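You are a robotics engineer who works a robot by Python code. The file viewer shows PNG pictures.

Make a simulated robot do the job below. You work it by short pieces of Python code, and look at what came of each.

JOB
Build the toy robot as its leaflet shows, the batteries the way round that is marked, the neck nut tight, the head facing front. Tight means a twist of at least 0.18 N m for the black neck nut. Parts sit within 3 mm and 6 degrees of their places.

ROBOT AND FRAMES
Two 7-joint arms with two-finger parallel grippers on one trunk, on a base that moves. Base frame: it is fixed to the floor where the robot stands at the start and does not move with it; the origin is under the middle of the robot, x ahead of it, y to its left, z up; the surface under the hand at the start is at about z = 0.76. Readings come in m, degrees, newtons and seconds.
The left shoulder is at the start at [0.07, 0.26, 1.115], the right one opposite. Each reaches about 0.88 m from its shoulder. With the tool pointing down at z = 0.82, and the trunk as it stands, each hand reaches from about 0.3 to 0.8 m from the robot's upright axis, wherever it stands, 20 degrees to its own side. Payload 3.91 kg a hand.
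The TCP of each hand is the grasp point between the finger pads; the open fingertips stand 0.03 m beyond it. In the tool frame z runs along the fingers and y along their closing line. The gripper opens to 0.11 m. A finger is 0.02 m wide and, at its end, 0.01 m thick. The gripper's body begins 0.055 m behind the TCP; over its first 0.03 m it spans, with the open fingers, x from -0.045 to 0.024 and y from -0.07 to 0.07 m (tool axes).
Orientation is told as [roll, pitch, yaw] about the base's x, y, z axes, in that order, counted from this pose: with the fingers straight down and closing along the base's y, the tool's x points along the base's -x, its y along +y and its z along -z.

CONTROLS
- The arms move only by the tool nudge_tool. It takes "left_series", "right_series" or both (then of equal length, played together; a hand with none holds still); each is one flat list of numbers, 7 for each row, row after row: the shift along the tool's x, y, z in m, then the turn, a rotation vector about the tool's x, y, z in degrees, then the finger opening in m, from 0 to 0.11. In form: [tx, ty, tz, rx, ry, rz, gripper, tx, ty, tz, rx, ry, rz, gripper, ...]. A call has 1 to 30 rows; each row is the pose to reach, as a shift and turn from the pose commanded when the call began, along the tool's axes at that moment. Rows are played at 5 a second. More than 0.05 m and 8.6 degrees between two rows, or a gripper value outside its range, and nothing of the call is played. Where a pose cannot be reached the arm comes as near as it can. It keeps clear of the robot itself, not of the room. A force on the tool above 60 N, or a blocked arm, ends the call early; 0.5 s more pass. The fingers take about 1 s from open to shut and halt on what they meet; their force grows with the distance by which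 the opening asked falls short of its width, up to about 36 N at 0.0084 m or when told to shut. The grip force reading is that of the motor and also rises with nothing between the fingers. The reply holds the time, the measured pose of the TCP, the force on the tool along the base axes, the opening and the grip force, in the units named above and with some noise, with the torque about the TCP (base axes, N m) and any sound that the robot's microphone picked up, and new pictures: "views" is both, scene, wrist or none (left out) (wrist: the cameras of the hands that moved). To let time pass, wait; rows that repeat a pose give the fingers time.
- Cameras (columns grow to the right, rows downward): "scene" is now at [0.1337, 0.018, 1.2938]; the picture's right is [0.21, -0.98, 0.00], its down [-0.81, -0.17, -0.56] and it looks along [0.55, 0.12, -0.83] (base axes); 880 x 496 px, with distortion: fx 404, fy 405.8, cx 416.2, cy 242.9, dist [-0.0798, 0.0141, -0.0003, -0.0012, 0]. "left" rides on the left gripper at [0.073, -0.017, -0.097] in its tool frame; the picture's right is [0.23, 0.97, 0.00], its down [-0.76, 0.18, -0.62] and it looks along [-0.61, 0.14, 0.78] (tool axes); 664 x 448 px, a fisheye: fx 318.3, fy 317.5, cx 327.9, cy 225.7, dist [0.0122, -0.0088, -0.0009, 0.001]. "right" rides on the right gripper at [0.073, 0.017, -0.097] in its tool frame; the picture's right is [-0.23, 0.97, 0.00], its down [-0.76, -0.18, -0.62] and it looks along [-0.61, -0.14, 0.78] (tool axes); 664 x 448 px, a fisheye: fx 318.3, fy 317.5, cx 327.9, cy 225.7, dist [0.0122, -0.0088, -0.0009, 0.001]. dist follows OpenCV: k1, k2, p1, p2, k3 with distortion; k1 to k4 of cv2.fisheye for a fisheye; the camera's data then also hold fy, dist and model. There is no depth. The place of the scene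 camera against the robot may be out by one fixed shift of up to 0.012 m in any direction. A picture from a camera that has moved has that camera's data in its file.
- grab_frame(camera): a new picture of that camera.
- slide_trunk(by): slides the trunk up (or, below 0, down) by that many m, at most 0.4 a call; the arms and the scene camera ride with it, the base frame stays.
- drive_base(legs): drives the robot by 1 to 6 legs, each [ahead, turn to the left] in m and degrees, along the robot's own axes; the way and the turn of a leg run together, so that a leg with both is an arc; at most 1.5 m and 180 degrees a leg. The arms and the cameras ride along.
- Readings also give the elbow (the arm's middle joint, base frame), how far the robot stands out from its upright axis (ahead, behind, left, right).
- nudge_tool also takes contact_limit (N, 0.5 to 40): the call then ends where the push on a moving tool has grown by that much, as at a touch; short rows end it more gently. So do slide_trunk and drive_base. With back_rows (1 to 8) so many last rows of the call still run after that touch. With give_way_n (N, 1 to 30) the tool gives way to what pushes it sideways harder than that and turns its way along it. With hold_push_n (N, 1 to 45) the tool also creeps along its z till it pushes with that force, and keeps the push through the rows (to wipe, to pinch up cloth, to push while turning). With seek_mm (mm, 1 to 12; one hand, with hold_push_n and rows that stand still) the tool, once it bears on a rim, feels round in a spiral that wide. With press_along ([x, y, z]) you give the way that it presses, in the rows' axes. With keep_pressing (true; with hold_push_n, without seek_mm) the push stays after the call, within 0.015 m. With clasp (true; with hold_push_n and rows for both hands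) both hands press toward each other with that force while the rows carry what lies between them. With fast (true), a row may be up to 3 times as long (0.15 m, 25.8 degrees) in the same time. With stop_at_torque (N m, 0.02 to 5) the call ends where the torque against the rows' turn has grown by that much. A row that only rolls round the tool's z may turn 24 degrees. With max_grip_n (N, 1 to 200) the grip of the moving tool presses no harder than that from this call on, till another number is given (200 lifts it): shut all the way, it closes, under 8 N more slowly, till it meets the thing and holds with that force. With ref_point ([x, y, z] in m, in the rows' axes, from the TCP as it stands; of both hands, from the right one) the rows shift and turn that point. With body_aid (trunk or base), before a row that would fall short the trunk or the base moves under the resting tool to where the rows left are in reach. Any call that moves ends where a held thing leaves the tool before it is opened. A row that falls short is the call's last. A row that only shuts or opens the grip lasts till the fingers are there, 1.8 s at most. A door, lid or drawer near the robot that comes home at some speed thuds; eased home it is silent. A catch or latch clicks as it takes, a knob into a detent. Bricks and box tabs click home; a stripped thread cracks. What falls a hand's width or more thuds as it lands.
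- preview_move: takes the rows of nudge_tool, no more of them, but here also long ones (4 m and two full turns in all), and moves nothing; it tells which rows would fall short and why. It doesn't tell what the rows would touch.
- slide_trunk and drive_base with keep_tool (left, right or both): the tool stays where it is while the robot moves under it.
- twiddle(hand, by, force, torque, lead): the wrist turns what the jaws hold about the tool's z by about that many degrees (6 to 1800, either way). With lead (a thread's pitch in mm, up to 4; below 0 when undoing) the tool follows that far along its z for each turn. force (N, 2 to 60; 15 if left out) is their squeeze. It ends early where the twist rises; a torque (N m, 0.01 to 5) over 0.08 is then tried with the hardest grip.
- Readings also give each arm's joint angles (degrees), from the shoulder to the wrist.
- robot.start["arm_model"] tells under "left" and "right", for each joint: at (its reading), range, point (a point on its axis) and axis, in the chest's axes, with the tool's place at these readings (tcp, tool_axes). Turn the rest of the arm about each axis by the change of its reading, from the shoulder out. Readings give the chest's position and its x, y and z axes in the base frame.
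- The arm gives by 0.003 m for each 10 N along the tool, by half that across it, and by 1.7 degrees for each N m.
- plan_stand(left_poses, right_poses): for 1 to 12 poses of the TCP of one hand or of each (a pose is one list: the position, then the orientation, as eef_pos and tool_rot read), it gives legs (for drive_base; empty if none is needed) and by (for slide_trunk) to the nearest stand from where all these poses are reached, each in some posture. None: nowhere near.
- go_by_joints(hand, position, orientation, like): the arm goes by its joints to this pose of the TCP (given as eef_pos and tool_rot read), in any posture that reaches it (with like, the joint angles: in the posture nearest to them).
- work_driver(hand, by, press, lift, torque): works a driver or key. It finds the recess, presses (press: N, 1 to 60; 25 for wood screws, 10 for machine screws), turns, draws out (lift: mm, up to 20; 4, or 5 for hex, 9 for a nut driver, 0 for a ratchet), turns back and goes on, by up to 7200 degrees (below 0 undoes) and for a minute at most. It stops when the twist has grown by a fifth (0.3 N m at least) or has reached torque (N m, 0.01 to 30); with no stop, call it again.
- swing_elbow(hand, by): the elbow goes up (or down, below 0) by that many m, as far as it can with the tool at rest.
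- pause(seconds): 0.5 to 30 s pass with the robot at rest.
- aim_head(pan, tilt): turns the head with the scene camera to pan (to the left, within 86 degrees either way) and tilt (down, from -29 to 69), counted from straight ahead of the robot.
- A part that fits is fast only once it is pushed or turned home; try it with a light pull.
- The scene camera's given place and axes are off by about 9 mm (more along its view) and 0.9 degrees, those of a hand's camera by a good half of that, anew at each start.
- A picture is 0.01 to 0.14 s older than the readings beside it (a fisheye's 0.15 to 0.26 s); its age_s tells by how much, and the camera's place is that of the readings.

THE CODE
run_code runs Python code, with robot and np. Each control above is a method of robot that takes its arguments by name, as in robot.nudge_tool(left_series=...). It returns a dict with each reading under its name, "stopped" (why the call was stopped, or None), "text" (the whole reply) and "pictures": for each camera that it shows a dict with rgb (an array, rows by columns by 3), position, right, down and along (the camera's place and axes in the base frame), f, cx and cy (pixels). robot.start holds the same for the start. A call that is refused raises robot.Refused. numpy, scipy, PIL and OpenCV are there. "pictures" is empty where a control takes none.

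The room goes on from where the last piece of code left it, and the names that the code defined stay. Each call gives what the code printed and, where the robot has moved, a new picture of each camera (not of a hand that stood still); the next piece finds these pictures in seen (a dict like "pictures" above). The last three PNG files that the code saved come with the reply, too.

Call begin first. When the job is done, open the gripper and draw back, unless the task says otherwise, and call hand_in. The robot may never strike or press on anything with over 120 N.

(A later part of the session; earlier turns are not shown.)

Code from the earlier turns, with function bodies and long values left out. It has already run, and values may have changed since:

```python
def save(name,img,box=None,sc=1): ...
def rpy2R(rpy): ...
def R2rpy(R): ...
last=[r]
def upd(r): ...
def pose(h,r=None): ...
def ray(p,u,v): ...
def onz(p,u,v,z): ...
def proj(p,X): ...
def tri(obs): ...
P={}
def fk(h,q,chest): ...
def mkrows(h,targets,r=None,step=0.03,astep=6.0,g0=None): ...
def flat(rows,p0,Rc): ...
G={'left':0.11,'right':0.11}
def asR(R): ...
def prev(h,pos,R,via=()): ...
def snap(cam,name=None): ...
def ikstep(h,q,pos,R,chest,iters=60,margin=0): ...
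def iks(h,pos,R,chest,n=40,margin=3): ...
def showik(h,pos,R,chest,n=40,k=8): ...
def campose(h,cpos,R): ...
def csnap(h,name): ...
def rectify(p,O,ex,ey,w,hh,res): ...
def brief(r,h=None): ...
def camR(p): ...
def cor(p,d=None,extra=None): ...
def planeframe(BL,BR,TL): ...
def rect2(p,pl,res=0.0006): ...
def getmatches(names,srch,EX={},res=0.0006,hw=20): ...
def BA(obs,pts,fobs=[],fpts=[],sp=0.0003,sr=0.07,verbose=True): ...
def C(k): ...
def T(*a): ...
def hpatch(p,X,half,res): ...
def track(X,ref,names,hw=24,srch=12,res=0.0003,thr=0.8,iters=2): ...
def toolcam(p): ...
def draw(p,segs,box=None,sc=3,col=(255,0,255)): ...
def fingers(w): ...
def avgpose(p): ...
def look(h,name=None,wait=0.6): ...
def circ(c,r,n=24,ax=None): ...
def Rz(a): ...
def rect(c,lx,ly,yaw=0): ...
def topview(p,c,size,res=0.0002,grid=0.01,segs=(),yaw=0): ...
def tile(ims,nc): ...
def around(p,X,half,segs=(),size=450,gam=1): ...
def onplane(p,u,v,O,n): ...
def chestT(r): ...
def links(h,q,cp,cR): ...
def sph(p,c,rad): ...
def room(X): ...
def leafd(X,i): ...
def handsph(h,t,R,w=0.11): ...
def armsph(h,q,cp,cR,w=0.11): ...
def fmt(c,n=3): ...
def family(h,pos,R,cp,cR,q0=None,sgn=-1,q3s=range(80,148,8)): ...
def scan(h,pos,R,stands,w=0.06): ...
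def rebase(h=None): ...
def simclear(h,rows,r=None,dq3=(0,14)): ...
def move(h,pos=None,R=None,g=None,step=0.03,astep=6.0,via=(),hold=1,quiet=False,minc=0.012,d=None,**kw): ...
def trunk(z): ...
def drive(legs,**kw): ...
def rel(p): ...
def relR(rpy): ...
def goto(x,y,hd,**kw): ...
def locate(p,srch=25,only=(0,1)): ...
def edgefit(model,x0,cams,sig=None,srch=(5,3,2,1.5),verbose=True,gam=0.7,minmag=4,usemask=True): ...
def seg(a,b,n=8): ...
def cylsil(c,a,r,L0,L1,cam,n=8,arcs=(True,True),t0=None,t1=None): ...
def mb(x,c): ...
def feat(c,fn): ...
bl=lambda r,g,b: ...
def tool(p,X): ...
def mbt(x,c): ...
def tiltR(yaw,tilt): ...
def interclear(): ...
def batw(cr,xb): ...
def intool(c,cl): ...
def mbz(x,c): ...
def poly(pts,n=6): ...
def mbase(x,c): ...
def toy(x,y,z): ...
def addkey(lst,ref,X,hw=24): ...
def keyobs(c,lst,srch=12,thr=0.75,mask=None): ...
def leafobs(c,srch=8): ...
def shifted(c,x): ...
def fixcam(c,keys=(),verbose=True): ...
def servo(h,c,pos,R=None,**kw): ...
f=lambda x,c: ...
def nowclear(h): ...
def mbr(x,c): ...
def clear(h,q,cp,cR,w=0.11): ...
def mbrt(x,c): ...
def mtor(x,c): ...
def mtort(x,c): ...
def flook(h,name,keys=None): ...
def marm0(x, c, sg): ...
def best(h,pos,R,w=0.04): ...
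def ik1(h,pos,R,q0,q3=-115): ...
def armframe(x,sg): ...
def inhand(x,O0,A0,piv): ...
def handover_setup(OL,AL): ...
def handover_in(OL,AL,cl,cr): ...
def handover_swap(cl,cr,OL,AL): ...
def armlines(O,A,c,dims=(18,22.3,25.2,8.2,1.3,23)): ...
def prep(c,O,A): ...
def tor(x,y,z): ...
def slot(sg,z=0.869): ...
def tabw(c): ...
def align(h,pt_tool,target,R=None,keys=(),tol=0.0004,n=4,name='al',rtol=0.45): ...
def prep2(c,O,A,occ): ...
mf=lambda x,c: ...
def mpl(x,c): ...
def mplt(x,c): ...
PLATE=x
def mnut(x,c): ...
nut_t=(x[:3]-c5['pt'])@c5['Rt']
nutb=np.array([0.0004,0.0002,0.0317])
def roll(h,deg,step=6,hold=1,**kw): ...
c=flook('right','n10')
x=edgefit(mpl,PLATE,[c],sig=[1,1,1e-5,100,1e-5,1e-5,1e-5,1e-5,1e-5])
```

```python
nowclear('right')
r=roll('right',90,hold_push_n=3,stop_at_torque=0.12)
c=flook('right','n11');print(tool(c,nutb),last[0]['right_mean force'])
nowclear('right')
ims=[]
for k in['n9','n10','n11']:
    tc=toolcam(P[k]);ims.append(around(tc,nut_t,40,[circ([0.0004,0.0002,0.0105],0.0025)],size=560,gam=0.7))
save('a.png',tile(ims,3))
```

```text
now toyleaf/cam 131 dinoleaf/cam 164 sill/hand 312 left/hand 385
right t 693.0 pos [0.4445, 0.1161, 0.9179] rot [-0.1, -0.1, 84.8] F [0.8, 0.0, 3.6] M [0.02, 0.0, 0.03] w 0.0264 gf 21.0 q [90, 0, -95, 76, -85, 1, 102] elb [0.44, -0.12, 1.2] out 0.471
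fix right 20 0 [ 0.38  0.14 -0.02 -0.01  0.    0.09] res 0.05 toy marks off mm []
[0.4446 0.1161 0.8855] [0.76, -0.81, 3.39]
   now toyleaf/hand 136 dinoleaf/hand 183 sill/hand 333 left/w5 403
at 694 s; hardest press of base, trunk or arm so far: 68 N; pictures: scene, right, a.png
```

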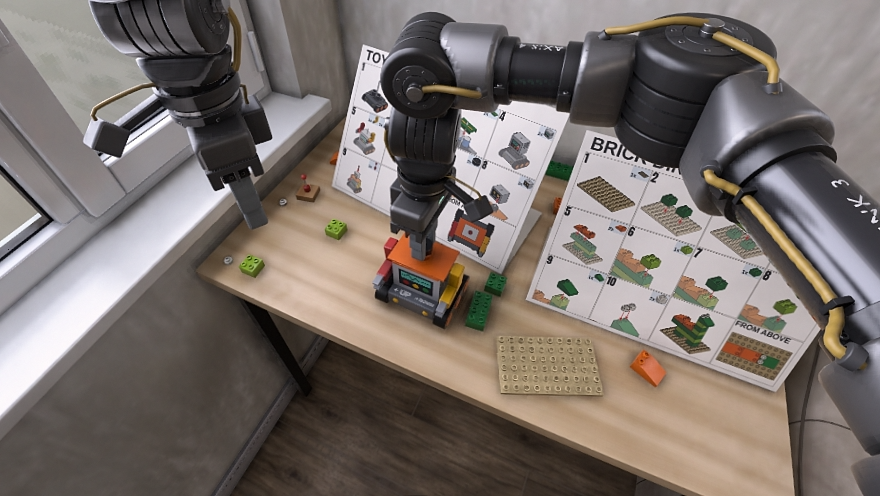

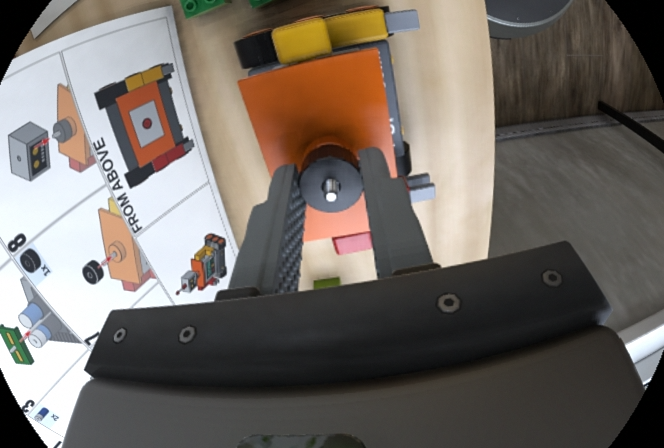

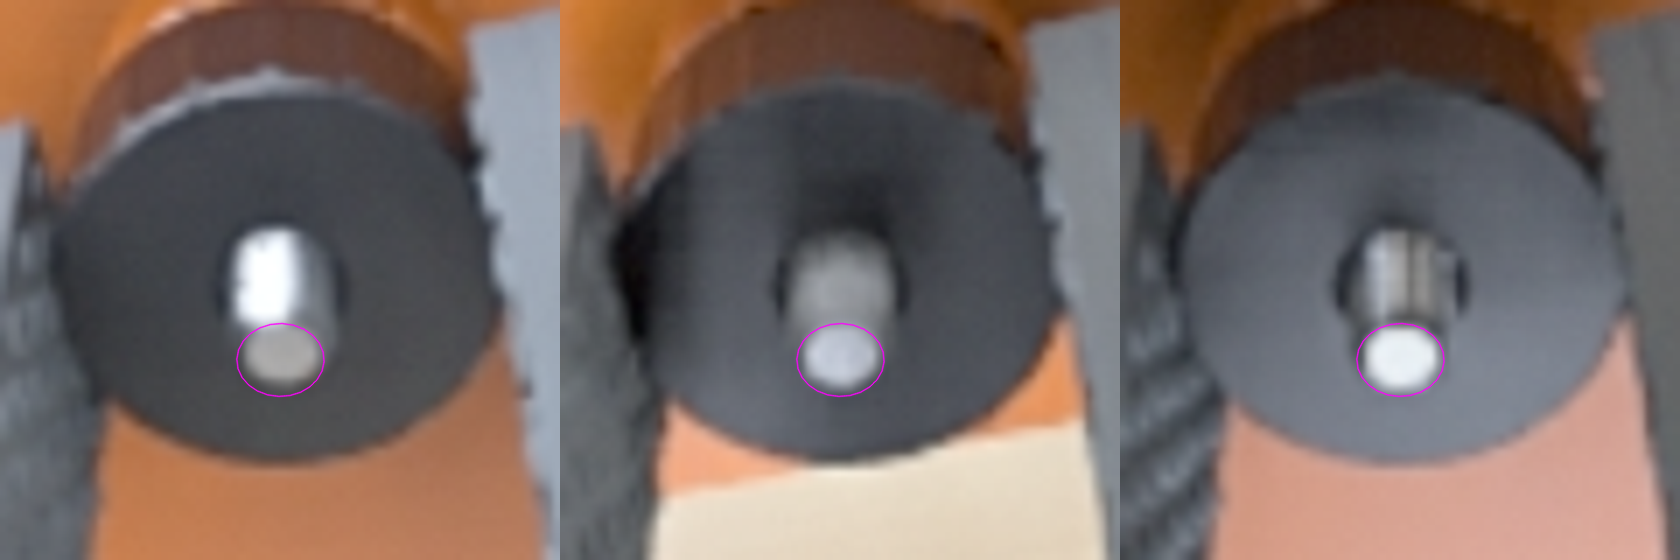

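```python
def nutmeas(name,z0=0.0105,nz=0.0191):
    tc=toolcam(P[name])
    # boss axis fixed by nut: fit nut (x,y,z) and rod tip z together
    def m(x,c):
        a0=np.arctan2(c['position'][1],c['position'][0]);an=np.linspace(-0.9,0.9,11)
        ring=lambda r,z,a:np.stack([x[0]+r*np.cos(a),x[1]+r*np.sin(a),np.full(len(a),z)],1)
        return [ring(0.0137,x[2],a0+np.pi+an),circ([x[0],x[1],x[3]],0.0022,12)]
    x=edgefit(m,[0.0004,0.0002,nz,z0],[tc],sig=[1e-5,2e-4,1e-2,1e-2],srch=(2.5,1.5,1.2),verbose=False,usemask=False)
    print(name,'nut top',round(x[2]*1000,2),'tip',round(x[3]*1000,2),'protrusion mm',round((x[2]-x[3])*1000,2))
    return x,around(tc,nut_t,40,m(x,tc),size=480,gam=0.7)
for k in['n9','n10','n11']: nutmeas(k)
def stroke(name,deg=180,push=3,tq=0.1,grip=22):
    move('right',g=0.040,hold=2,quiet=True)
    yaw=last[0]['right_tool_rot'][2]
    move('right',R=[0,0,-185],astep=8,quiet=True,hold=0)
    move('right',R=[0,0,-95],astep=8,quiet=True,hold=1)
    c=flook('right',name+'a');print('tool',c['pt'],'axis err',((tool(c,[0,0,0.025])-[0.4448,0.1162,0])[:2]*1000).round(1))
    return c
c=stroke('n12')
save('a.png',around(c,tool(c,nutb),60,size=720,gam=0.7))
```

```text
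n9 nut top 19.09 tip 11.39 protrusion mm 7.7
n10 nut top 19.07 tip 10.9 protrusion mm 8.16
n11 nut top 18.94 tip 10.74 protrusion mm 8.2
fix right 11 0 [-0.21  0.16 -0.31  0.    0.01  0.  ] res 0.03 toy marks off mm []
tool [0.4448 0.1163 0.9164] axis err [-0.1  0. ]
at 701 s; hardest press of base, trunk or arm so far: 68 N; pictures: scene, right, a.png
```

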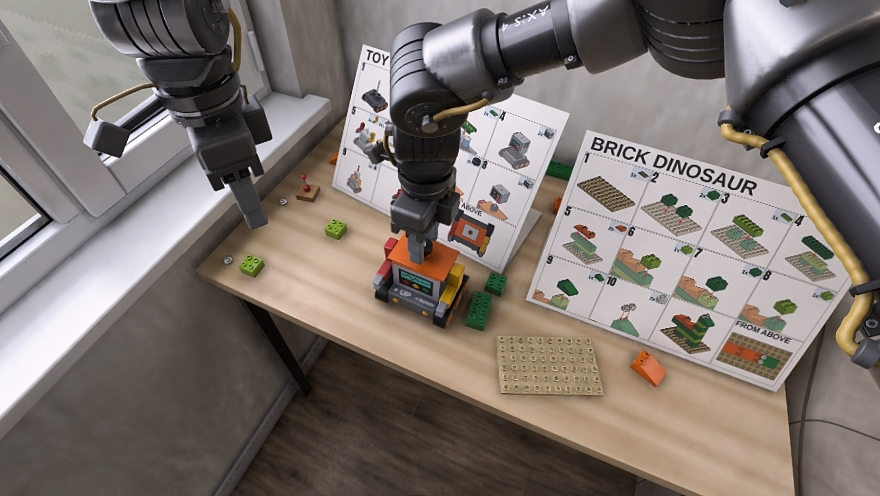

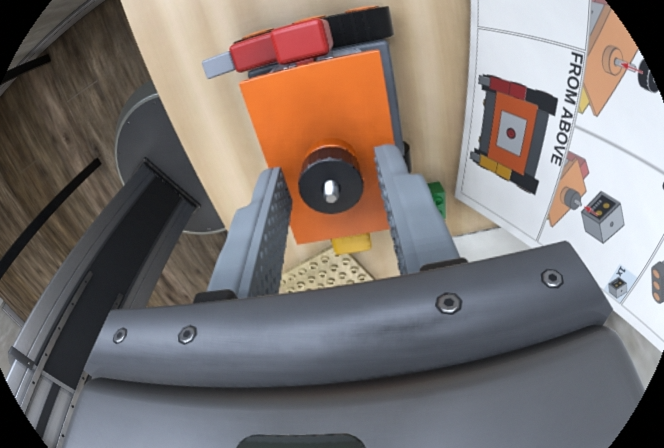

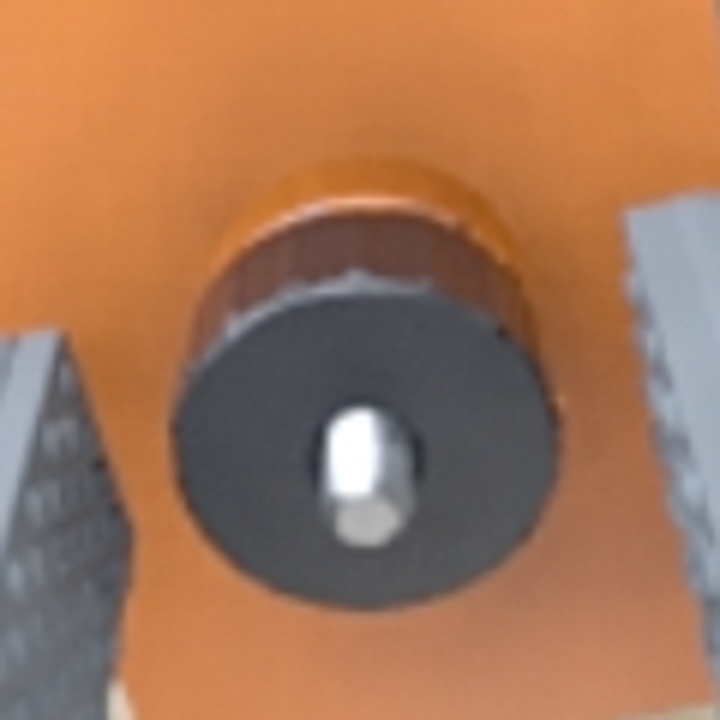

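```python
def fwd(name,deg=180,push=3,tq=0.1,grip=22,step=7):
    move('right',g=0.0,max_grip_n=grip,hold=3,quiet=True)
    print('closed',last[0]['right_grip_width'],last[0]['right_ft_force'])
    r=roll('right',deg,step=step,hold_push_n=push,stop_at_torque=tq)
    c=flook('right',name);print('tool',c['pt'],last[0]['right_mean force'],last[0]['right_moment'])
    x=edgefit(mpl,PLATE,[c],sig=[1,1,1e-5,100,1e-5,1e-5,1e-5,1e-5,1e-5],verbose=False);print('plate',x[:4].round(4))
    return r,c
r,c=fwd('n13');x,i1=nutmeas('n13',0.010)
ims=[i1]
if not r['stopped']:
    c=stroke('n14');r,c=fwd('n14');x,i2=nutmeas('n14',0.009);ims.append(i2)
save('a.png',tile(ims,2))
```

```text
closed 0.0263 [-0.8, -0.3, -0.2]
right t 708.7 pos [0.4444, 0.1165, 0.9162] rot [0.0, -0.2, 84.8] F [0.4, -0.8, 3.2] M [-0.04, 0.02, 0.03] w 0.0263 gf 20.1 q [91, 0, -96, 77, -84, 2, 103] elb [0.44, -0.12, 1.21] out 0.471
fix right 20 0 [ 0.46 -0.33 -0.44 -0.    0.    0.02] res 0.04 toy marks off mm []
tool [0.4449 0.1161 0.9158] [-0.12, -0.19, 2.96] [-0.03, 0.03, 0.02]
plate [ 0.4448  0.1157  0.8735 84.6789]
n13 nut top 17.47 tip 8.62 protrusion mm 8.85
fix right 10 0 [ 0.61  0.3   0.49 -0.01 -0.01  0.02] res 0.04 toy marks off mm []
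tool [0.4449 0.1158 0.9141] axis err [ 0.1 -0.6]
closed 0.0263 [-1.2, -1.3, 1.1]
right t 723.7 pos [0.4442, 0.1162, 0.9134] rot [0.0, -0.1, 85.2] F [1.8, 3.4, 3.3] M [0.02, 0.07, 0.03] w 0.0263 gf 20.5 q [90, 0, -96, 77, -84, 2, 102] elb [0.44, -0.12, 1.21] out 0.472
fix right 20 0 [ 0.27 -0.03  0.07 -0.01  0.    0.07] res 0.06 toy marks off mm []
tool [0.4449 0.1165 0.9136] [1.81, 2.66, 2.95] [0.01, 0.05, 0.07]
plate [ 0.4448  0.1155  0.8735 84.3751]
n14 nut top 16.92 tip 7.37 protrusion mm 9.55
at 724 s; hardest press of base, trunk or arm so far: 68 N; pictures: scene, right, a.png
```

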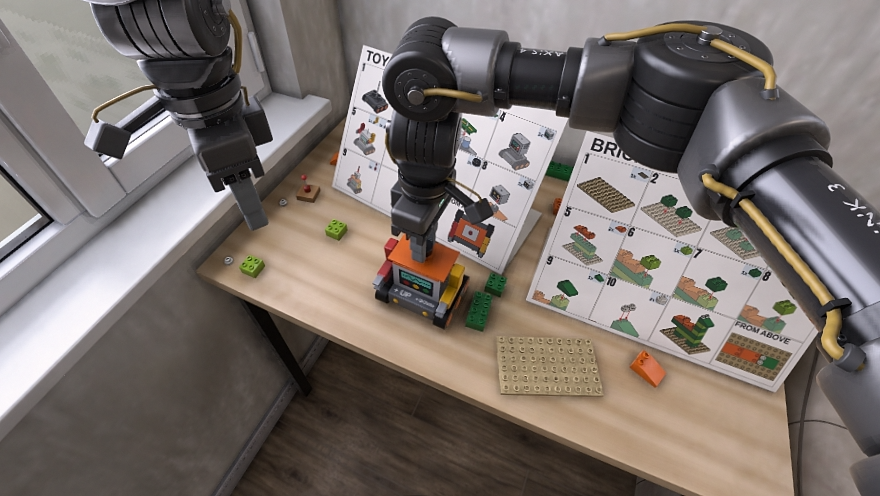

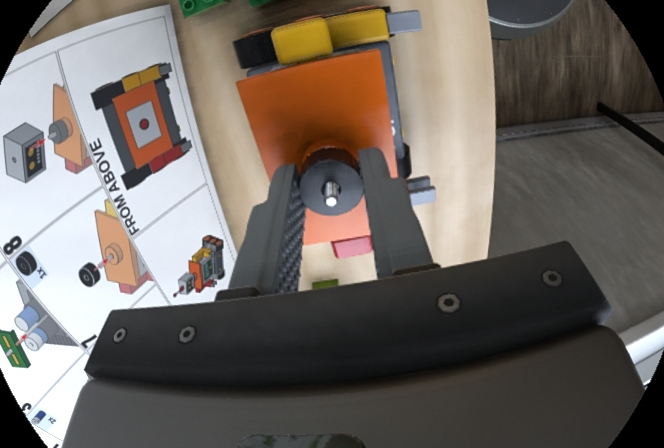

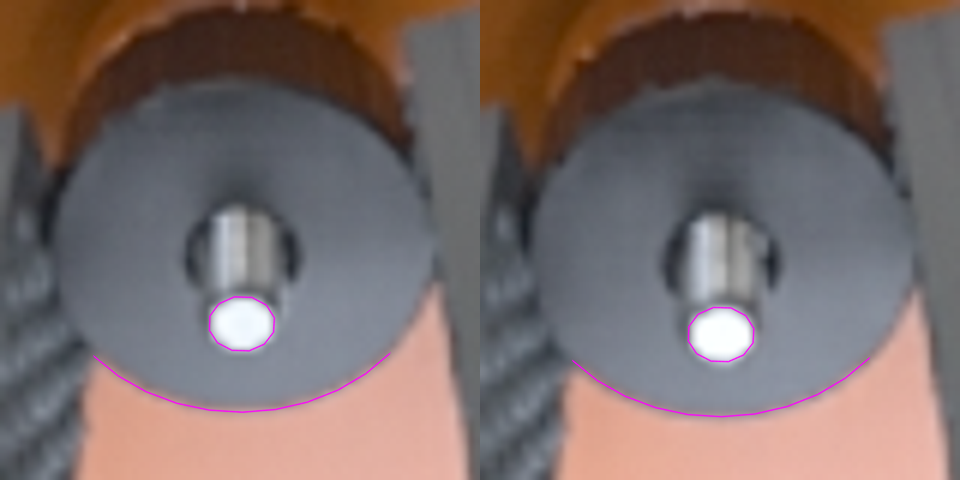

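```python
def back(name,z=0.9162):
    move('right',g=0.040,hold=2,quiet=True)
    move('right',d=[0,0,z-pose('right')[0][2]+0.0005],R=[0,0,-185],astep=8,quiet=True,hold=0)
    move('right',R=[0,0,-95],astep=8,quiet=True,hold=1)
    c=align('right',np.array([0,0,0.025]),[0.4448,0.1161,z-0.025],rpy2R([0,0,-95]),n=2,tol=0.0005)
    return c
ims=[]
for k in['n15','n16']:
    c=back(k);r,c=fwd(k);x,i=nutmeas(k,0.009,0.019);ims.append(i)
    if r['stopped']: break
save('a.png',tile(ims,2))
```

```text
err mm [0.21 0.61 0.49] deg [0.31 0.04 0.17]
err mm [ 0.63 -0.37  0.46] deg [0.29 0.01 0.19]
err mm [ 0.55 -0.36  0.43] deg [0.28 0.02 0.19]
closed 0.0262 [-1.0, -0.1, 0.2]
right t 742.0 pos [0.4449, 0.1166, 0.9158] rot [0.1, 0.0, 84.9] F [-0.1, 0.2, 2.9] M [-0.05, -0.01, 0.0] w 0.0262 gf 21.5 q [91, 0, -97, 76, -84, 2, 103] elb [0.44, -0.12, 1.21] out 0.471
fix right 20 0 [ 0.27 -0.37 -0.04 -0.01  0.01  0.04] res 0.05 toy marks off mm []
tool [0.4449 0.1162 0.9158] [-0.3, -0.56, 2.94] [0.01, -0.01, 0.0]
plate [ 0.4449  0.1156  0.8735 84.3912]
n15 nut top 18.73 tip 9.09 protrusion mm 9.64
err mm [ 0.08  0.15 -0.93] deg [0.18 0.07 0.01]
closed 0.0263 [-0.3, -0.3, 0.6]
right t 757.7 pos [0.4452, 0.1154, 0.9176] rot [0.0, -0.1, 84.8] F [0.0, -0.5, 3.1] M [-0.02, 0.03, 0.05] w 0.0263 gf 21.0 q [91, 0, -96, 77, -84, 2, 103] elb [0.44, -0.12, 1.21] out 0.471
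fix right 19 0 [-0.16  0.2  -0.37  0.04  0.03  0.02] res 0.04 toy marks off mm []
tool [0.4449 0.1159 0.9173] [-0.16, -0.35, 2.86] [0.0, -0.01, 0.01]
plate [ 0.445   0.1157  0.8735 84.4857]
n16 nut top 20.21 tip 9.87 protrusion mm 10.34
at 758 s; hardest press of base, trunk or arm so far: 68 N; pictures: scene, right, a.png
```

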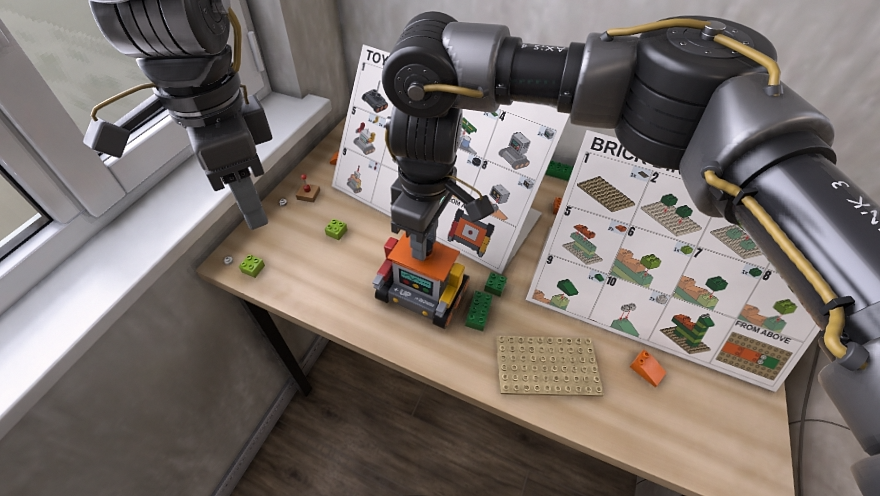

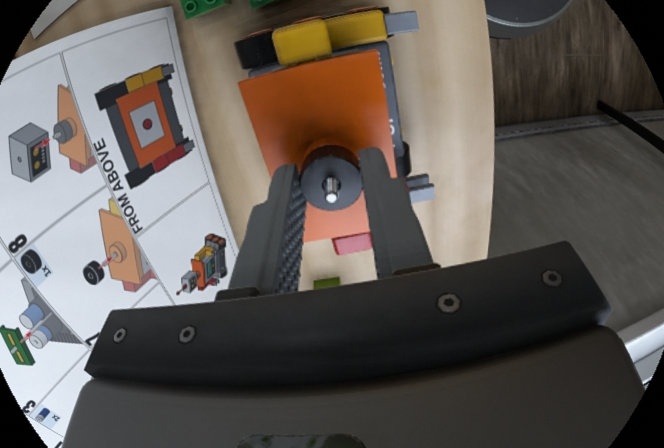

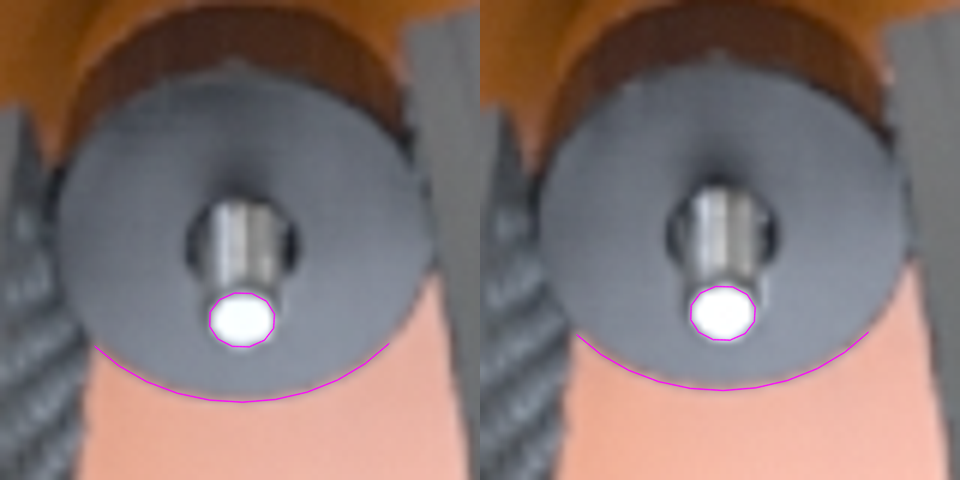

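```python
c=back('n17',z=0.9155)
r,c=fwd('n17',deg=116,step=4,push=4)
x,i=nutmeas('n17',0.009,0.019);ims=[i]
if not r['stopped']:
    r=roll('right',64,step=3,hold_push_n=4,stop_at_torque=0.1)
    c=flook('right','n18');print('tool',c['pt'],last[0]['right_mean force'],last[0]['right_moment'])
    x=edgefit(mpl,PLATE,[c],sig=[1,1,1e-5,100,1e-5,1e-5,1e-5,1e-5,1e-5],verbose=False);print('plate',x[:4].round(4))
    x,i=nutmeas('n18',0.009,0.019);ims.append(i)
save('a.png',tile(ims,2))
```

```text
err mm [-0.07  0.26 -1.07] deg [ 0.22 -0.14 -0.05]
closed 0.0263 [-0.2, -0.3, 0.8]
right t 773.7 pos [0.4454, 0.1159, 0.9158] rot [0.2, -0.2, 149.1] F [-0.9, 0.1, 4.9] M [-0.03, 0.06, 0.05] w 0.0263 gf 20.7 q [96, 0, -106, 79, -75, 9, 42] elb [0.44, -0.12, 1.23] out 0.472
fix right 10 0 [-0.18  0.4   0.55  0.02  0.    0.01] res 0.03 toy marks off mm []
tool [0.4451 0.1161 0.9168] [-0.44, -0.66, 4.84] [-0.01, 0.07, 0.02]
plate [ 0.4452  0.1155  0.8735 84.7135]
n17 nut top 19.91 tip 9.18 protrusion mm 10.73
right t 779.2 pos [0.4439, 0.1162, 0.9158] rot [0.0, -0.2, 85.2] F [0.3, -0.1, 5.3] M [-0.05, 0.04, 0.01] w 0.0263 gf 20.5 q [90, 0, -96, 77, -84, 2, 102] elb [0.44, -0.12, 1.21] out 0.471
fix right 20 0 [ 0.61 -0.01  0.16 -0.01  0.    0.06] res 0.04 toy marks off mm []
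tool [0.445  0.1161 0.9161] [0.04, -0.61, 5.18] [-0.05, 0.06, -0.01]
plate [ 0.4451  0.1158  0.8735 84.4274]
n18 nut top 19.72 tip 8.88 protrusion mm 10.84
at 780 s; hardest press of base, trunk or arm so far: 68 N; pictures: scene, a.png
```

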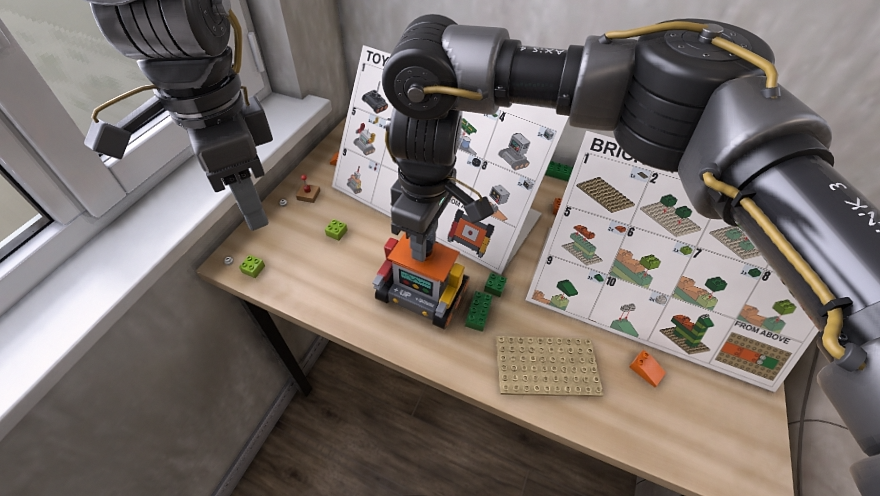

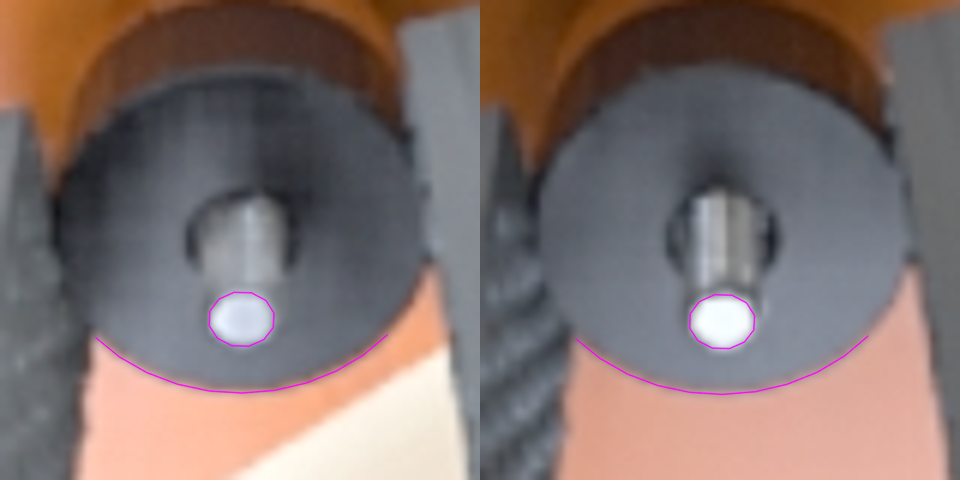

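```python
c=back('n19',z=0.9150)
r,c=fwd('n19',deg=116,step=4,push=4)
x,i=nutmeas('n19',0.008,0.019);ims=[i]
if not r['stopped']:
    r=roll('right',64,step=3,hold_push_n=4,stop_at_torque=0.1)
    c=flook('right','n20');print('tool',c['pt'],last[0]['right_mean force'],last[0]['right_moment'])
    x=edgefit(mpl,PLATE,[c],sig=[1,1,1e-5,100,1e-5,1e-5,1e-5,1e-5,1e-5],verbose=False);print('plate',x[:4].round(4))
    x,i=nutmeas('n20',0.008,0.019);ims.append(i)
save('a.png',tile(ims,2))
```

```text
err mm [0.17 0.77 1.16] deg [-0.01 -0.29  0.15]
err mm [0.15 0.44 0.14] deg [ 0.01 -0.3   0.19]
closed 0.0264 [-0.3, -0.3, 0.1]
right t 797.0 pos [0.4456, 0.1157, 0.9133] rot [0.2, -0.1, 148.8] F [0.7, -0.3, 2.4] M [0.02, 0.0, 0.04] w 0.0264 gf 20.9 q [96, -1, -107, 79, -74, 9, 43] elb [0.44, -0.11, 1.24] out 0.471
fix right 10 0 [-0.38  0.61  1.07  0.02  0.    0.02] res 0.04 toy marks off mm []
tool [0.4449 0.1167 0.9145] [0.48, -0.79, 2.71] [0.0, 0.02, 0.02]
plate [ 0.4452  0.1159  0.8735 84.5655]
n19 nut top 18.54 tip 7.4 protrusion mm 11.14
right t 802.4 pos [0.4457, 0.1157, 0.9132] rot [0.3, 0.0, 84.8] F [1.0, -0.4, 3.1] M [0.0, 0.03, -0.01] w 0.0264 gf 20.9 q [91, 0, -97, 77, -83, 2, 103] elb [0.44, -0.12, 1.21] out 0.471
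fix right 19 0 [ 0.21  0.19  1.07 -0.02 -0.02  0.04] res 0.06 toy marks off mm []
tool [0.4454 0.1166 0.9143] [0.11, -0.04, 3.4] [0.01, -0.01, 0.04]
plate [ 0.4454  0.116   0.8735 84.0718]
n20 nut top 18.43 tip 7.29 protrusion mm 11.13
at 803 s; hardest press of base, trunk or arm so far: 68 N; pictures: scene, a.png
```

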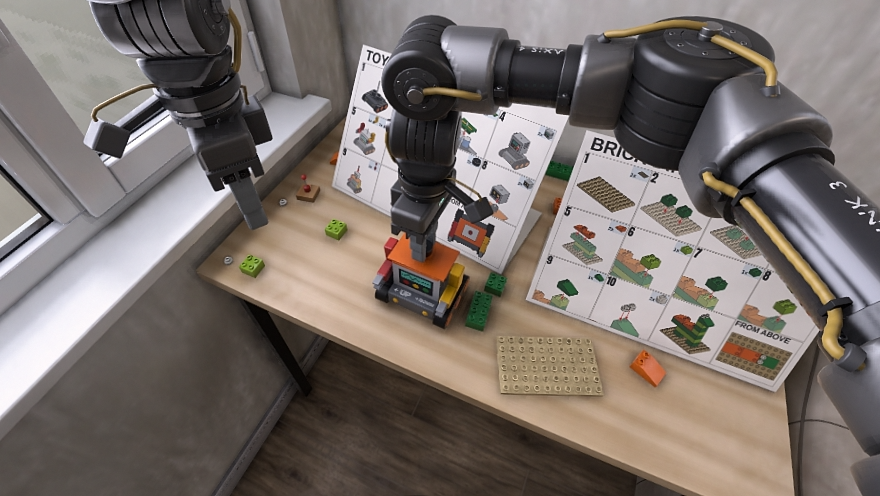

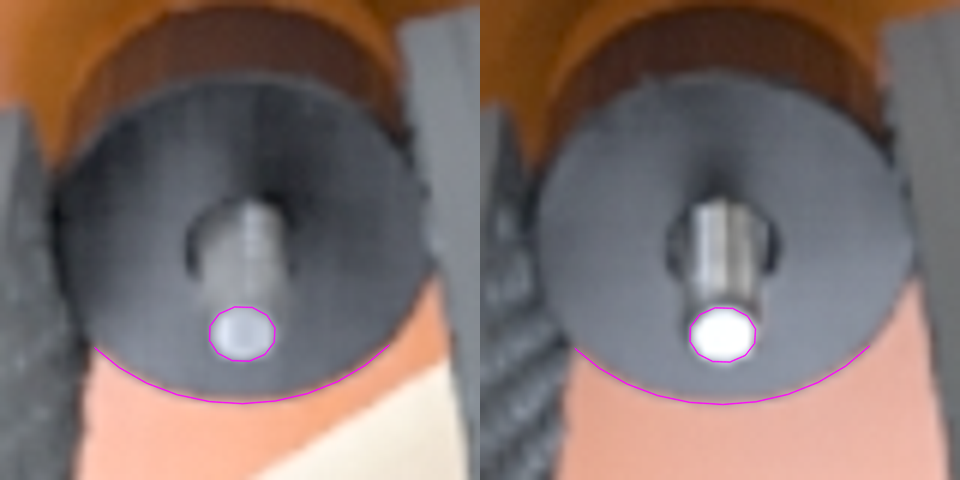

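```python
def full(k,z):
    c=back(k,z=z)
    r,c=fwd(k,deg=116,step=4,push=4)
    x,i=nutmeas(k,0.008,0.019)
    if not r['stopped']:
        r=roll('right',64,step=4,hold_push_n=4,stop_at_torque=0.1)
        c=flook('right',k+'b');print('tool',c['pt'],last[0]['right_mean force'],last[0]['right_moment'])
        x=edgefit(mpl,PLATE,[c],sig=[1,1,1e-5,100,1e-5,1e-5,1e-5,1e-5,1e-5],verbose=False);print('plate',x[:4].round(4))
        x,i=nutmeas(k+'b',0.008,0.019)
    return r,i
r,i=full('n21',0.9150)
save('a.png',i)
```

```text
err mm [-0.43  0.48 -0.15] deg [ 0.12  0.36 -0.06]
err mm [-0.09 -0.51 -0.01] deg [ 0.27 -0.12 -0.06]
err mm [0.32 0.52 0.04] deg [ 0.34 -0.14 -0.02]
closed 0.0262 [-1.3, -0.8, 0.2]
right t 822.6 pos [0.4432, 0.1159, 0.9159] rot [0.0, -0.2, 149.0] F [0.0, 2.7, 4.4] M [0.01, 0.02, 0.06] w 0.0262 gf 21.2 q [96, 0, -106, 79, -75, 9, 42] elb [0.44, -0.12, 1.24] out 0.472
fix right 10 0 [ 0.6   0.19  0.12  0.   -0.01  0.  ] res 0.04 toy marks off mm []
tool [0.4443 0.1161 0.916 ] [-1.06, 1.62, 4.99] [-0.04, 0.02, 0.05]
plate [ 0.4454  0.1151  0.8735 85.7224]
n21 nut top 20.45 tip 8.84 protrusion mm 11.6
right t 827.7 pos [0.4434, 0.1158, 0.9157] rot [0.1, -0.2, 118.6] F [-1.1, 0.8, 0.0] M [0.04, -0.05, -0.11] w 0.0262 gf 21.1 q [93, 0, -101, 78, -80, 6, 71] elb [0.44, -0.12, 1.22] out 0.471
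STOPPED stopped in row 8 (right hand): the torque grew by the amount asked; the commanded pose is now the measured one
  >> stopped in row 8 (right hand): the torque grew by the amount asked; the commanded pose is now the measured one
fix right 27 0 [ 1.17  0.21  0.41 -0.01 -0.02  0.11] res 0.04 toy marks off mm []
tool [0.4449 0.1164 0.9156] [-0.28, 0.13, 0.54] [0.02, -0.01, -0.08]
plate [ 0.4453  0.1156  0.8735 84.0772]
n21b nut top 20.03 tip 8.49 protrusion mm 11.54
at 828 s; hardest press of base, trunk or arm so far: 68 N; pictures: scene, right, a.png
```

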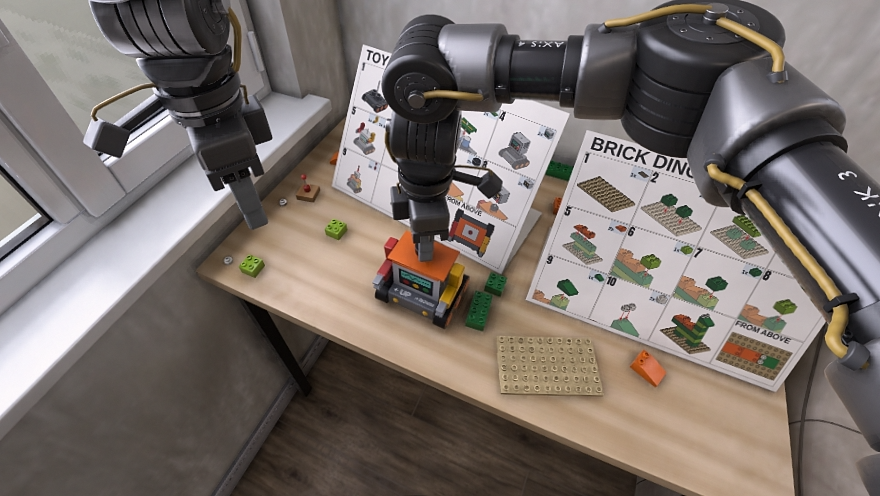

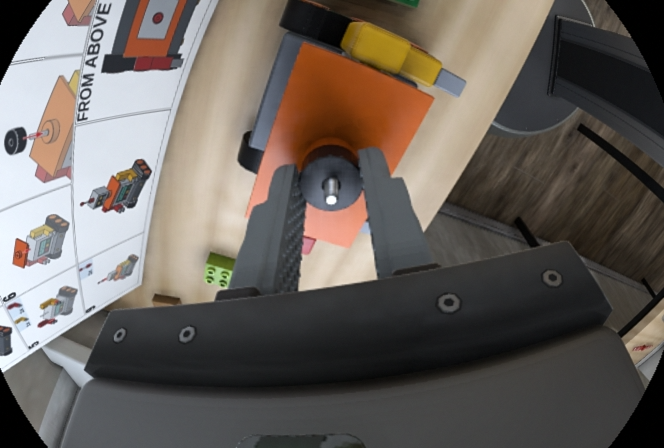

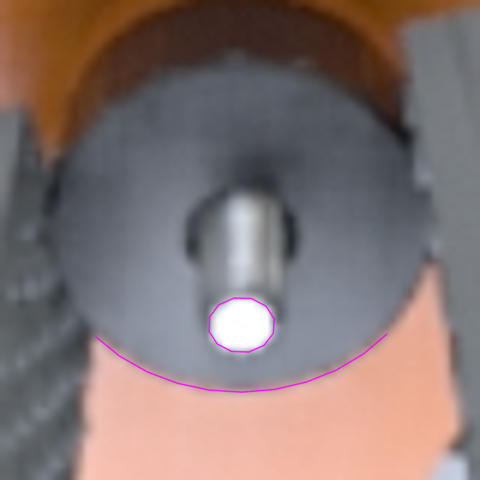

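```python
move('right',g=0.040,hold=2,quiet=True)
move('right',R=[0,0,-185],astep=8,quiet=True,hold=0)
move('right',R=[0,0,-95],astep=8,quiet=True,hold=1)
c=flook('right','n22')
x=edgefit(mpl,PLATE,[c],sig=[1,1,1e-5,100,1e-5,1e-5,1e-5,1e-5,1e-5]);PL2=x
c=align('right',np.array([0,0,0.025]),[0.4450,0.1160,0.9145-0.025],rpy2R([0,0,-95]),n=2,tol=0.0005)
def mz(n=5):
    M=[];F=[]
    for i in range(n):
        r=upd(robot.pause(seconds=0.5));M.append(r['right_moment']);F.append(r['right_mean force'])
    print('M',np.mean(M,0).round(3),'+-',np.std(M,0).round(3),'F',np.mean(F,0).round(1),'yaw',r['right_tool_rot'][2]);return np.mean(M,0)
mz()
move('right',g=0.0,max_grip_n=200,hold=4)
mz()
r=roll('right',40,step=1.5,hold_push_n=10,stop_at_torque=0.17)
mz()
c=flook('right','n23')
x=edgefit(mpl,PLATE,[c],sig=[1,1,1e-5,100,1e-5,1e-5,1e-5,1e-5,1e-5])
```

```text
fix right 11 0 [-0.39  0.56 -0.34 -0.01  0.03  0.03] res 0.04 toy marks off mm []
fit [ 0.4457  0.1169  0.8735 83.8407  0.0974  0.0628  0.8823  0.0129  0.0029] n 47 med px 0.23
err mm [-0.21  0.12 -0.27] deg [ 0.16  0.1  -0.3 ]
M [-0.004  0.012  0.   ] +- [0.021 0.016 0.014] F [ 0.2 -0.1 -0.1] yaw -94.8
right t 839.3 pos [0.4451, 0.1166, 0.9146] rot [0.1, -0.1, -94.6] F [-1.5, -0.5, 0.1] M [0.01, -0.05, 0.05] w 0.026 gf 36.0 q [107, -5, -127, 84, -53, 21, -63] elb [0.42, -0.09, 1.3] out 0.472
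M [ 0.004 -0.04   0.028] +- [0.015 0.028 0.027] F [-1.7  0.2 -0.1] yaw -94.6
right t 845.3 pos [0.4455, 0.1161, 0.9143] rot [-0.2, 0.4, -108.2] F [-1.1, -1.2, 0.0] M [-0.06, 0.12, -0.09] w 0.026 gf 36.3 q [106, -4, -125, 84, -55, 19, -51] elb [0.42, -0.1, 1.29] out 0.471
STOPPED stopped in row 11 (right hand): the torque grew by the amount asked; the commanded pose is now the measured one
  >> stopped in row 11 (right hand): the torque grew by the amount asked; the commanded pose is now the measured one
M [-0.026  0.07  -0.02 ] +- [0.021 0.019 0.015] F [-1.7 -1.6  0. ] yaw -108.1
fix right 11 0 [ 0.13 -0.03  0.2  -0.03  0.01  0.02] res 0.07 toy marks off mm []
fit [ 0.4465  0.1162  0.8735 84.572   0.0974  0.0628  0.8823  0.0129  0.0029] n 51 med px 0.13
at 848 s; hardest press of base, trunk or arm so far: 68 N; pictures: scene, right
```

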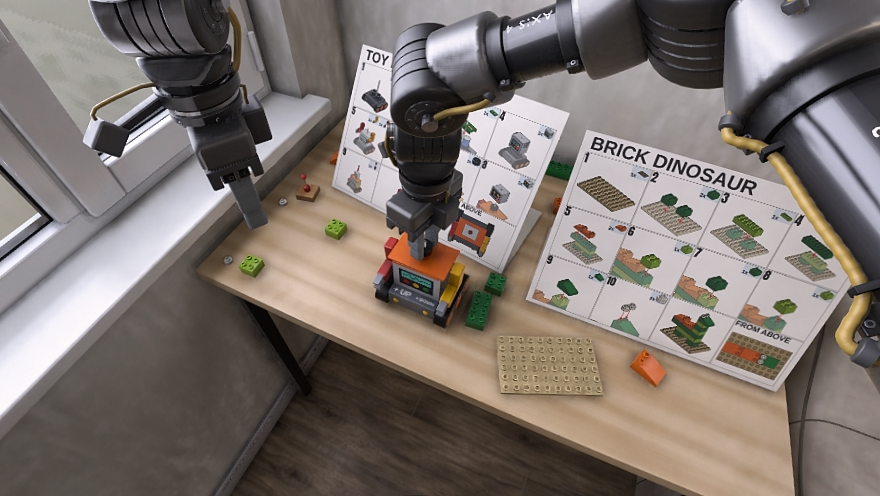

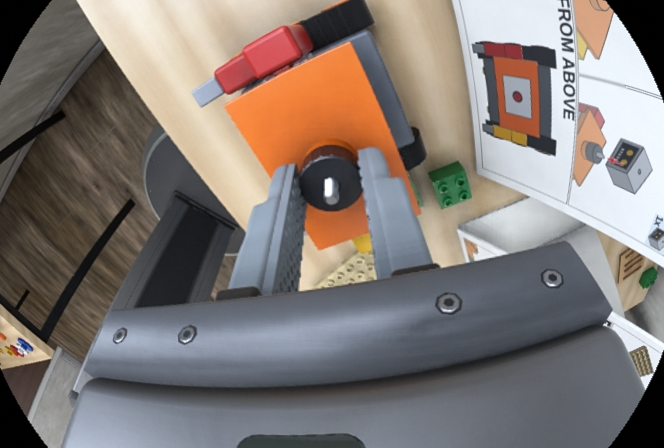

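```python
r=upd(robot.nudge_tool(right_series=[0,0,0,0,0,0,0]*8,hold_push_n=14,keep_pressing=True));rebase('right');brief(r,'right')
mz(4)
for i in range(4):
    rows=[]
    for a in[1,2,3,3]: rows+=[0,0,0,0,0,a,0]
    r=upd(robot.nudge_tool(right_series=rows,hold_push_n=14,keep_pressing=True,stop_at_torque=0.35));rebase('right')
    print(r['stopped'],r['right_moment'],r['right_ft_force'],r['right_tool_rot'],[l for l in r['text'].split('\n') if 'sound' in l or 'heard' in l])
    M=mz(4)
    c=flook('right','n24')
    x=edgefit(mpl,PLATE,[c],sig=[1,1,1e-5,100,1e-5,1e-5,1e-5,1e-5,1e-5])
    if r['stopped'] or M[2]>0.245 or x[3]<82: break
```

```text
right t 850.2 pos [0.4455, 0.1161, 0.9142] rot [0.1, 0.5, -108.0] F [-0.2, -1.2, 13.2] M [-0.15, 0.0, -0.02] w 0.026 gf 36.0 q [106, -4, -125, 84, -55, 19, -51] elb [0.42, -0.1, 1.29] out 0.471
M [-0.075  0.022 -0.002] +- [0.009 0.019 0.028] F [-0.5 -1.9 13.2] yaw -108.0
None [-0.09, 0.08, 0.13] [-0.6, -1.5, 13.6] [0.2, 0.4, -110.9] []
M [-0.005  0.03   0.045] +- [0.021 0.039 0.03 ] F [-0.7 -1.4 13.2] yaw -111.0
fix right 13 0 [ 0.06  0.15  0.02  0.   -0.01 -0.  ] res 0.05 toy marks off mm []
fit [ 0.4465  0.1162  0.8735 84.4598  0.0974  0.0628  0.8823  0.0129  0.0029] n 51 med px 0.16
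None [-0.02, -0.02, 0.06] [-0.9, -0.8, 13.5] [0.0, 0.5, -113.6] []
M [-0.062 -0.022  0.082] +- [0.056 0.015 0.035] F [-1.  -2.2 13.6] yaw -113.8
fix right 13 0 [-0.55  0.12 -0.43 -0.02  0.03  0.02] res 0.05 toy marks off mm []
fit [ 0.4466  0.1163  0.8735 84.3083  0.0974  0.0628  0.8823  0.0129  0.0029] n 50 med px 0.18
None [-0.09, -0.02, 0.17] [-1.7, -2.5, 15.7] [-0.3, 0.5, -116.5] []
M [-0.078 -0.023  0.06 ] +- [0.062 0.035 0.041] F [-1.3 -1.9 14.7] yaw -116.9
fix right 12 0 [ 0.06 -0.04 -0.66 -0.01  0.    0.01] res 0.06 toy marks off mm []
fit [ 0.4468  0.1163  0.8735 84.1716  0.0974  0.0628  0.8823  0.0129  0.0029] n 49 med px 0.22
None [0.02, 0.14, 0.11] [-1.9, -2.8, 15.1] [0.1, 0.7, -119.7] []
M [-0.017  0.022  0.045] +- [0.058 0.033 0.015] F [-1.1 -2.1 14.7] yaw -120.1
fix right 9 0 [-0.29  0.97 -1.09 -0.    0.02  0.02] res 0.08 toy marks off mm []
fit [ 0.447   0.1166  0.8735 84.1744  0.0974  0.0628  0.8823  0.0129  0.0029] n 50 med px 0.26
at 868 s; hardest press of base, trunk or arm so far: 68 N; pictures: scene, right
```

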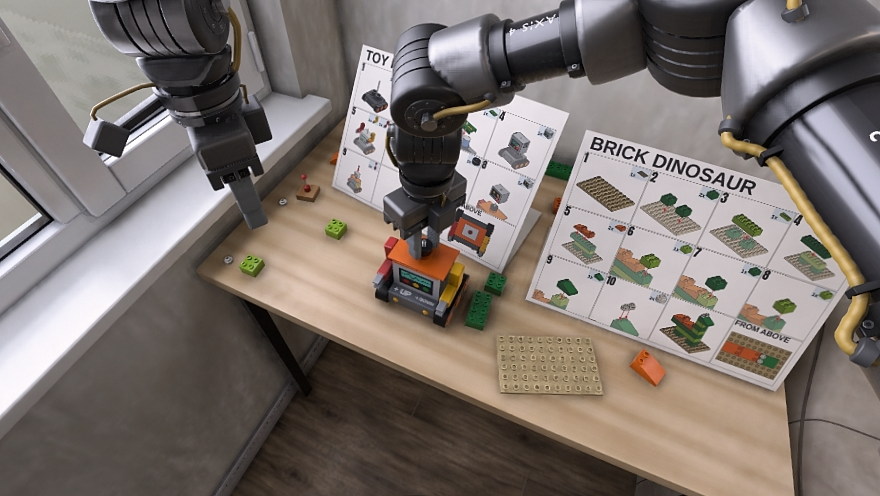

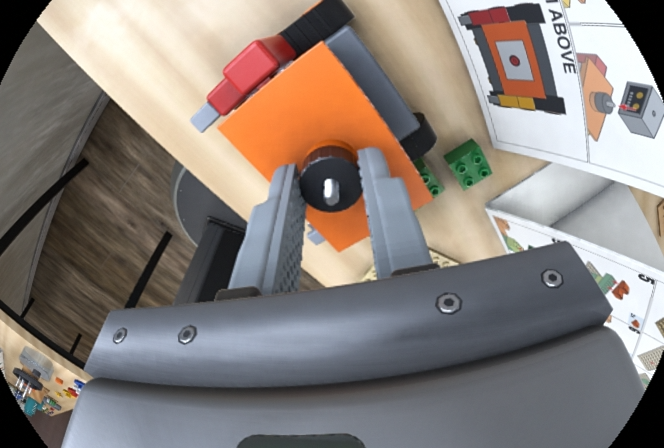

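```python
mz(4)
r=roll('right',36,step=1.25,hold_push_n=14,stop_at_torque=0.24)
print(r['text'])
mz(4)
c=flook('right','n25')
x=edgefit(mpl,PLATE,[c],sig=[1,1,1e-5,100,1e-5,1e-5,1e-5,1e-5,1e-5])
_,i=nutmeas('n25',0.008,0.019)
save('a.png',tile([i,around(c,tool(c,nutb),130,mpl(x,c),size=480,gam=0.7)],2))
```

```text
M [0.01  0.05  0.018] +- [0.01  0.016 0.011] F [-1.  -2.2 14.7] yaw -120.0
right t 877.8 pos [0.445, 0.1156, 0.9133] rot [-0.1, 0.4, -150.5] F [-3.3, -1.5, 1.1] M [-0.04, 0.03, -0.15] w 0.026 gf 35.7 q [101, -2, -116, 82, -64, 14, -13] elb [0.43, -0.11, 1.27] out 0.471
STOPPED stopped in row 27 (right hand): the torque grew by the amount asked; the commanded pose is now the measured one
  >> stopped in row 27 (right hand): the torque grew by the amount asked; the commanded pose is now the measured one
time_s: 877.8
left_eef_pos: [0.3034, 0.2739, 1.0815]
left_tool_rot: [0.2, 0.1, -38.5]
left_ft_force: [0.2, 0.5, 0.1]
left_moment: [0.0, -0.01, 0.01]
left_grip_width: 0.0396
left_gripper_force: 0.0
left_joint angles: [125.8, 25.7, -113.0, 117.2, -69.6, 25.3, 119.5]
left_elbow: [0.1318, 0.439, 1.4022]
right_eef_pos: [0.445, 0.1156, 0.9133]
right_tool_rot: [-0.1, 0.4, -150.5]
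right_ft_force: [-3.3, -1.5, 1.1]
right_moment: [-0.04, 0.03, -0.15]
right_grip_width: 0.026
right_gripper_force: 35.7
right_joint angles: [101.4, -1.9, -116.5, 82.2, -64.4, 14.4, -13.2]
right_elbow: [0.4288, -0.1075, 1.2666]
right joints allow a turn about the tool's z of: [190.0, -170.0]
trunk travel left (down, up): [-0.715, 0.225]
robot x, y, heading: [-0.0587, -0.0599, 21.2]
stands out: [0.638, 0.284, 0.471, 0.325]
chest position: [-0.0606, -0.0658, 1.2057]
chest axes: [[0.9309, 0.3653, 0.0002], [-0.3653, 0.9309, 0.0001], [-0.0002, -0.0001, 1.0]]
head pan, tilt: [-0.1, 50.0]
hardest press of base, trunk or arm so far: 68 N
stops so far: 1
stopped in row 27 (right hand): the torque grew by the amount asked; the commanded pose is now the measured one
M [-0.025  0.035 -0.015] +- [0.08  0.062 0.057] F [-2.  -1.8  2.2] yaw -150.2
no features
fit [ 0.4466  0.1157  0.8735 84.8917  0.0974  0.0628  0.8823  0.0129  0.0029] n 48 med px 0.31
n25 nut top 18.25 tip 6.47 protrusion mm 11.78
at 880 s; hardest press of base, trunk or arm so far: 68 N; pictures: scene, right, a.png
```

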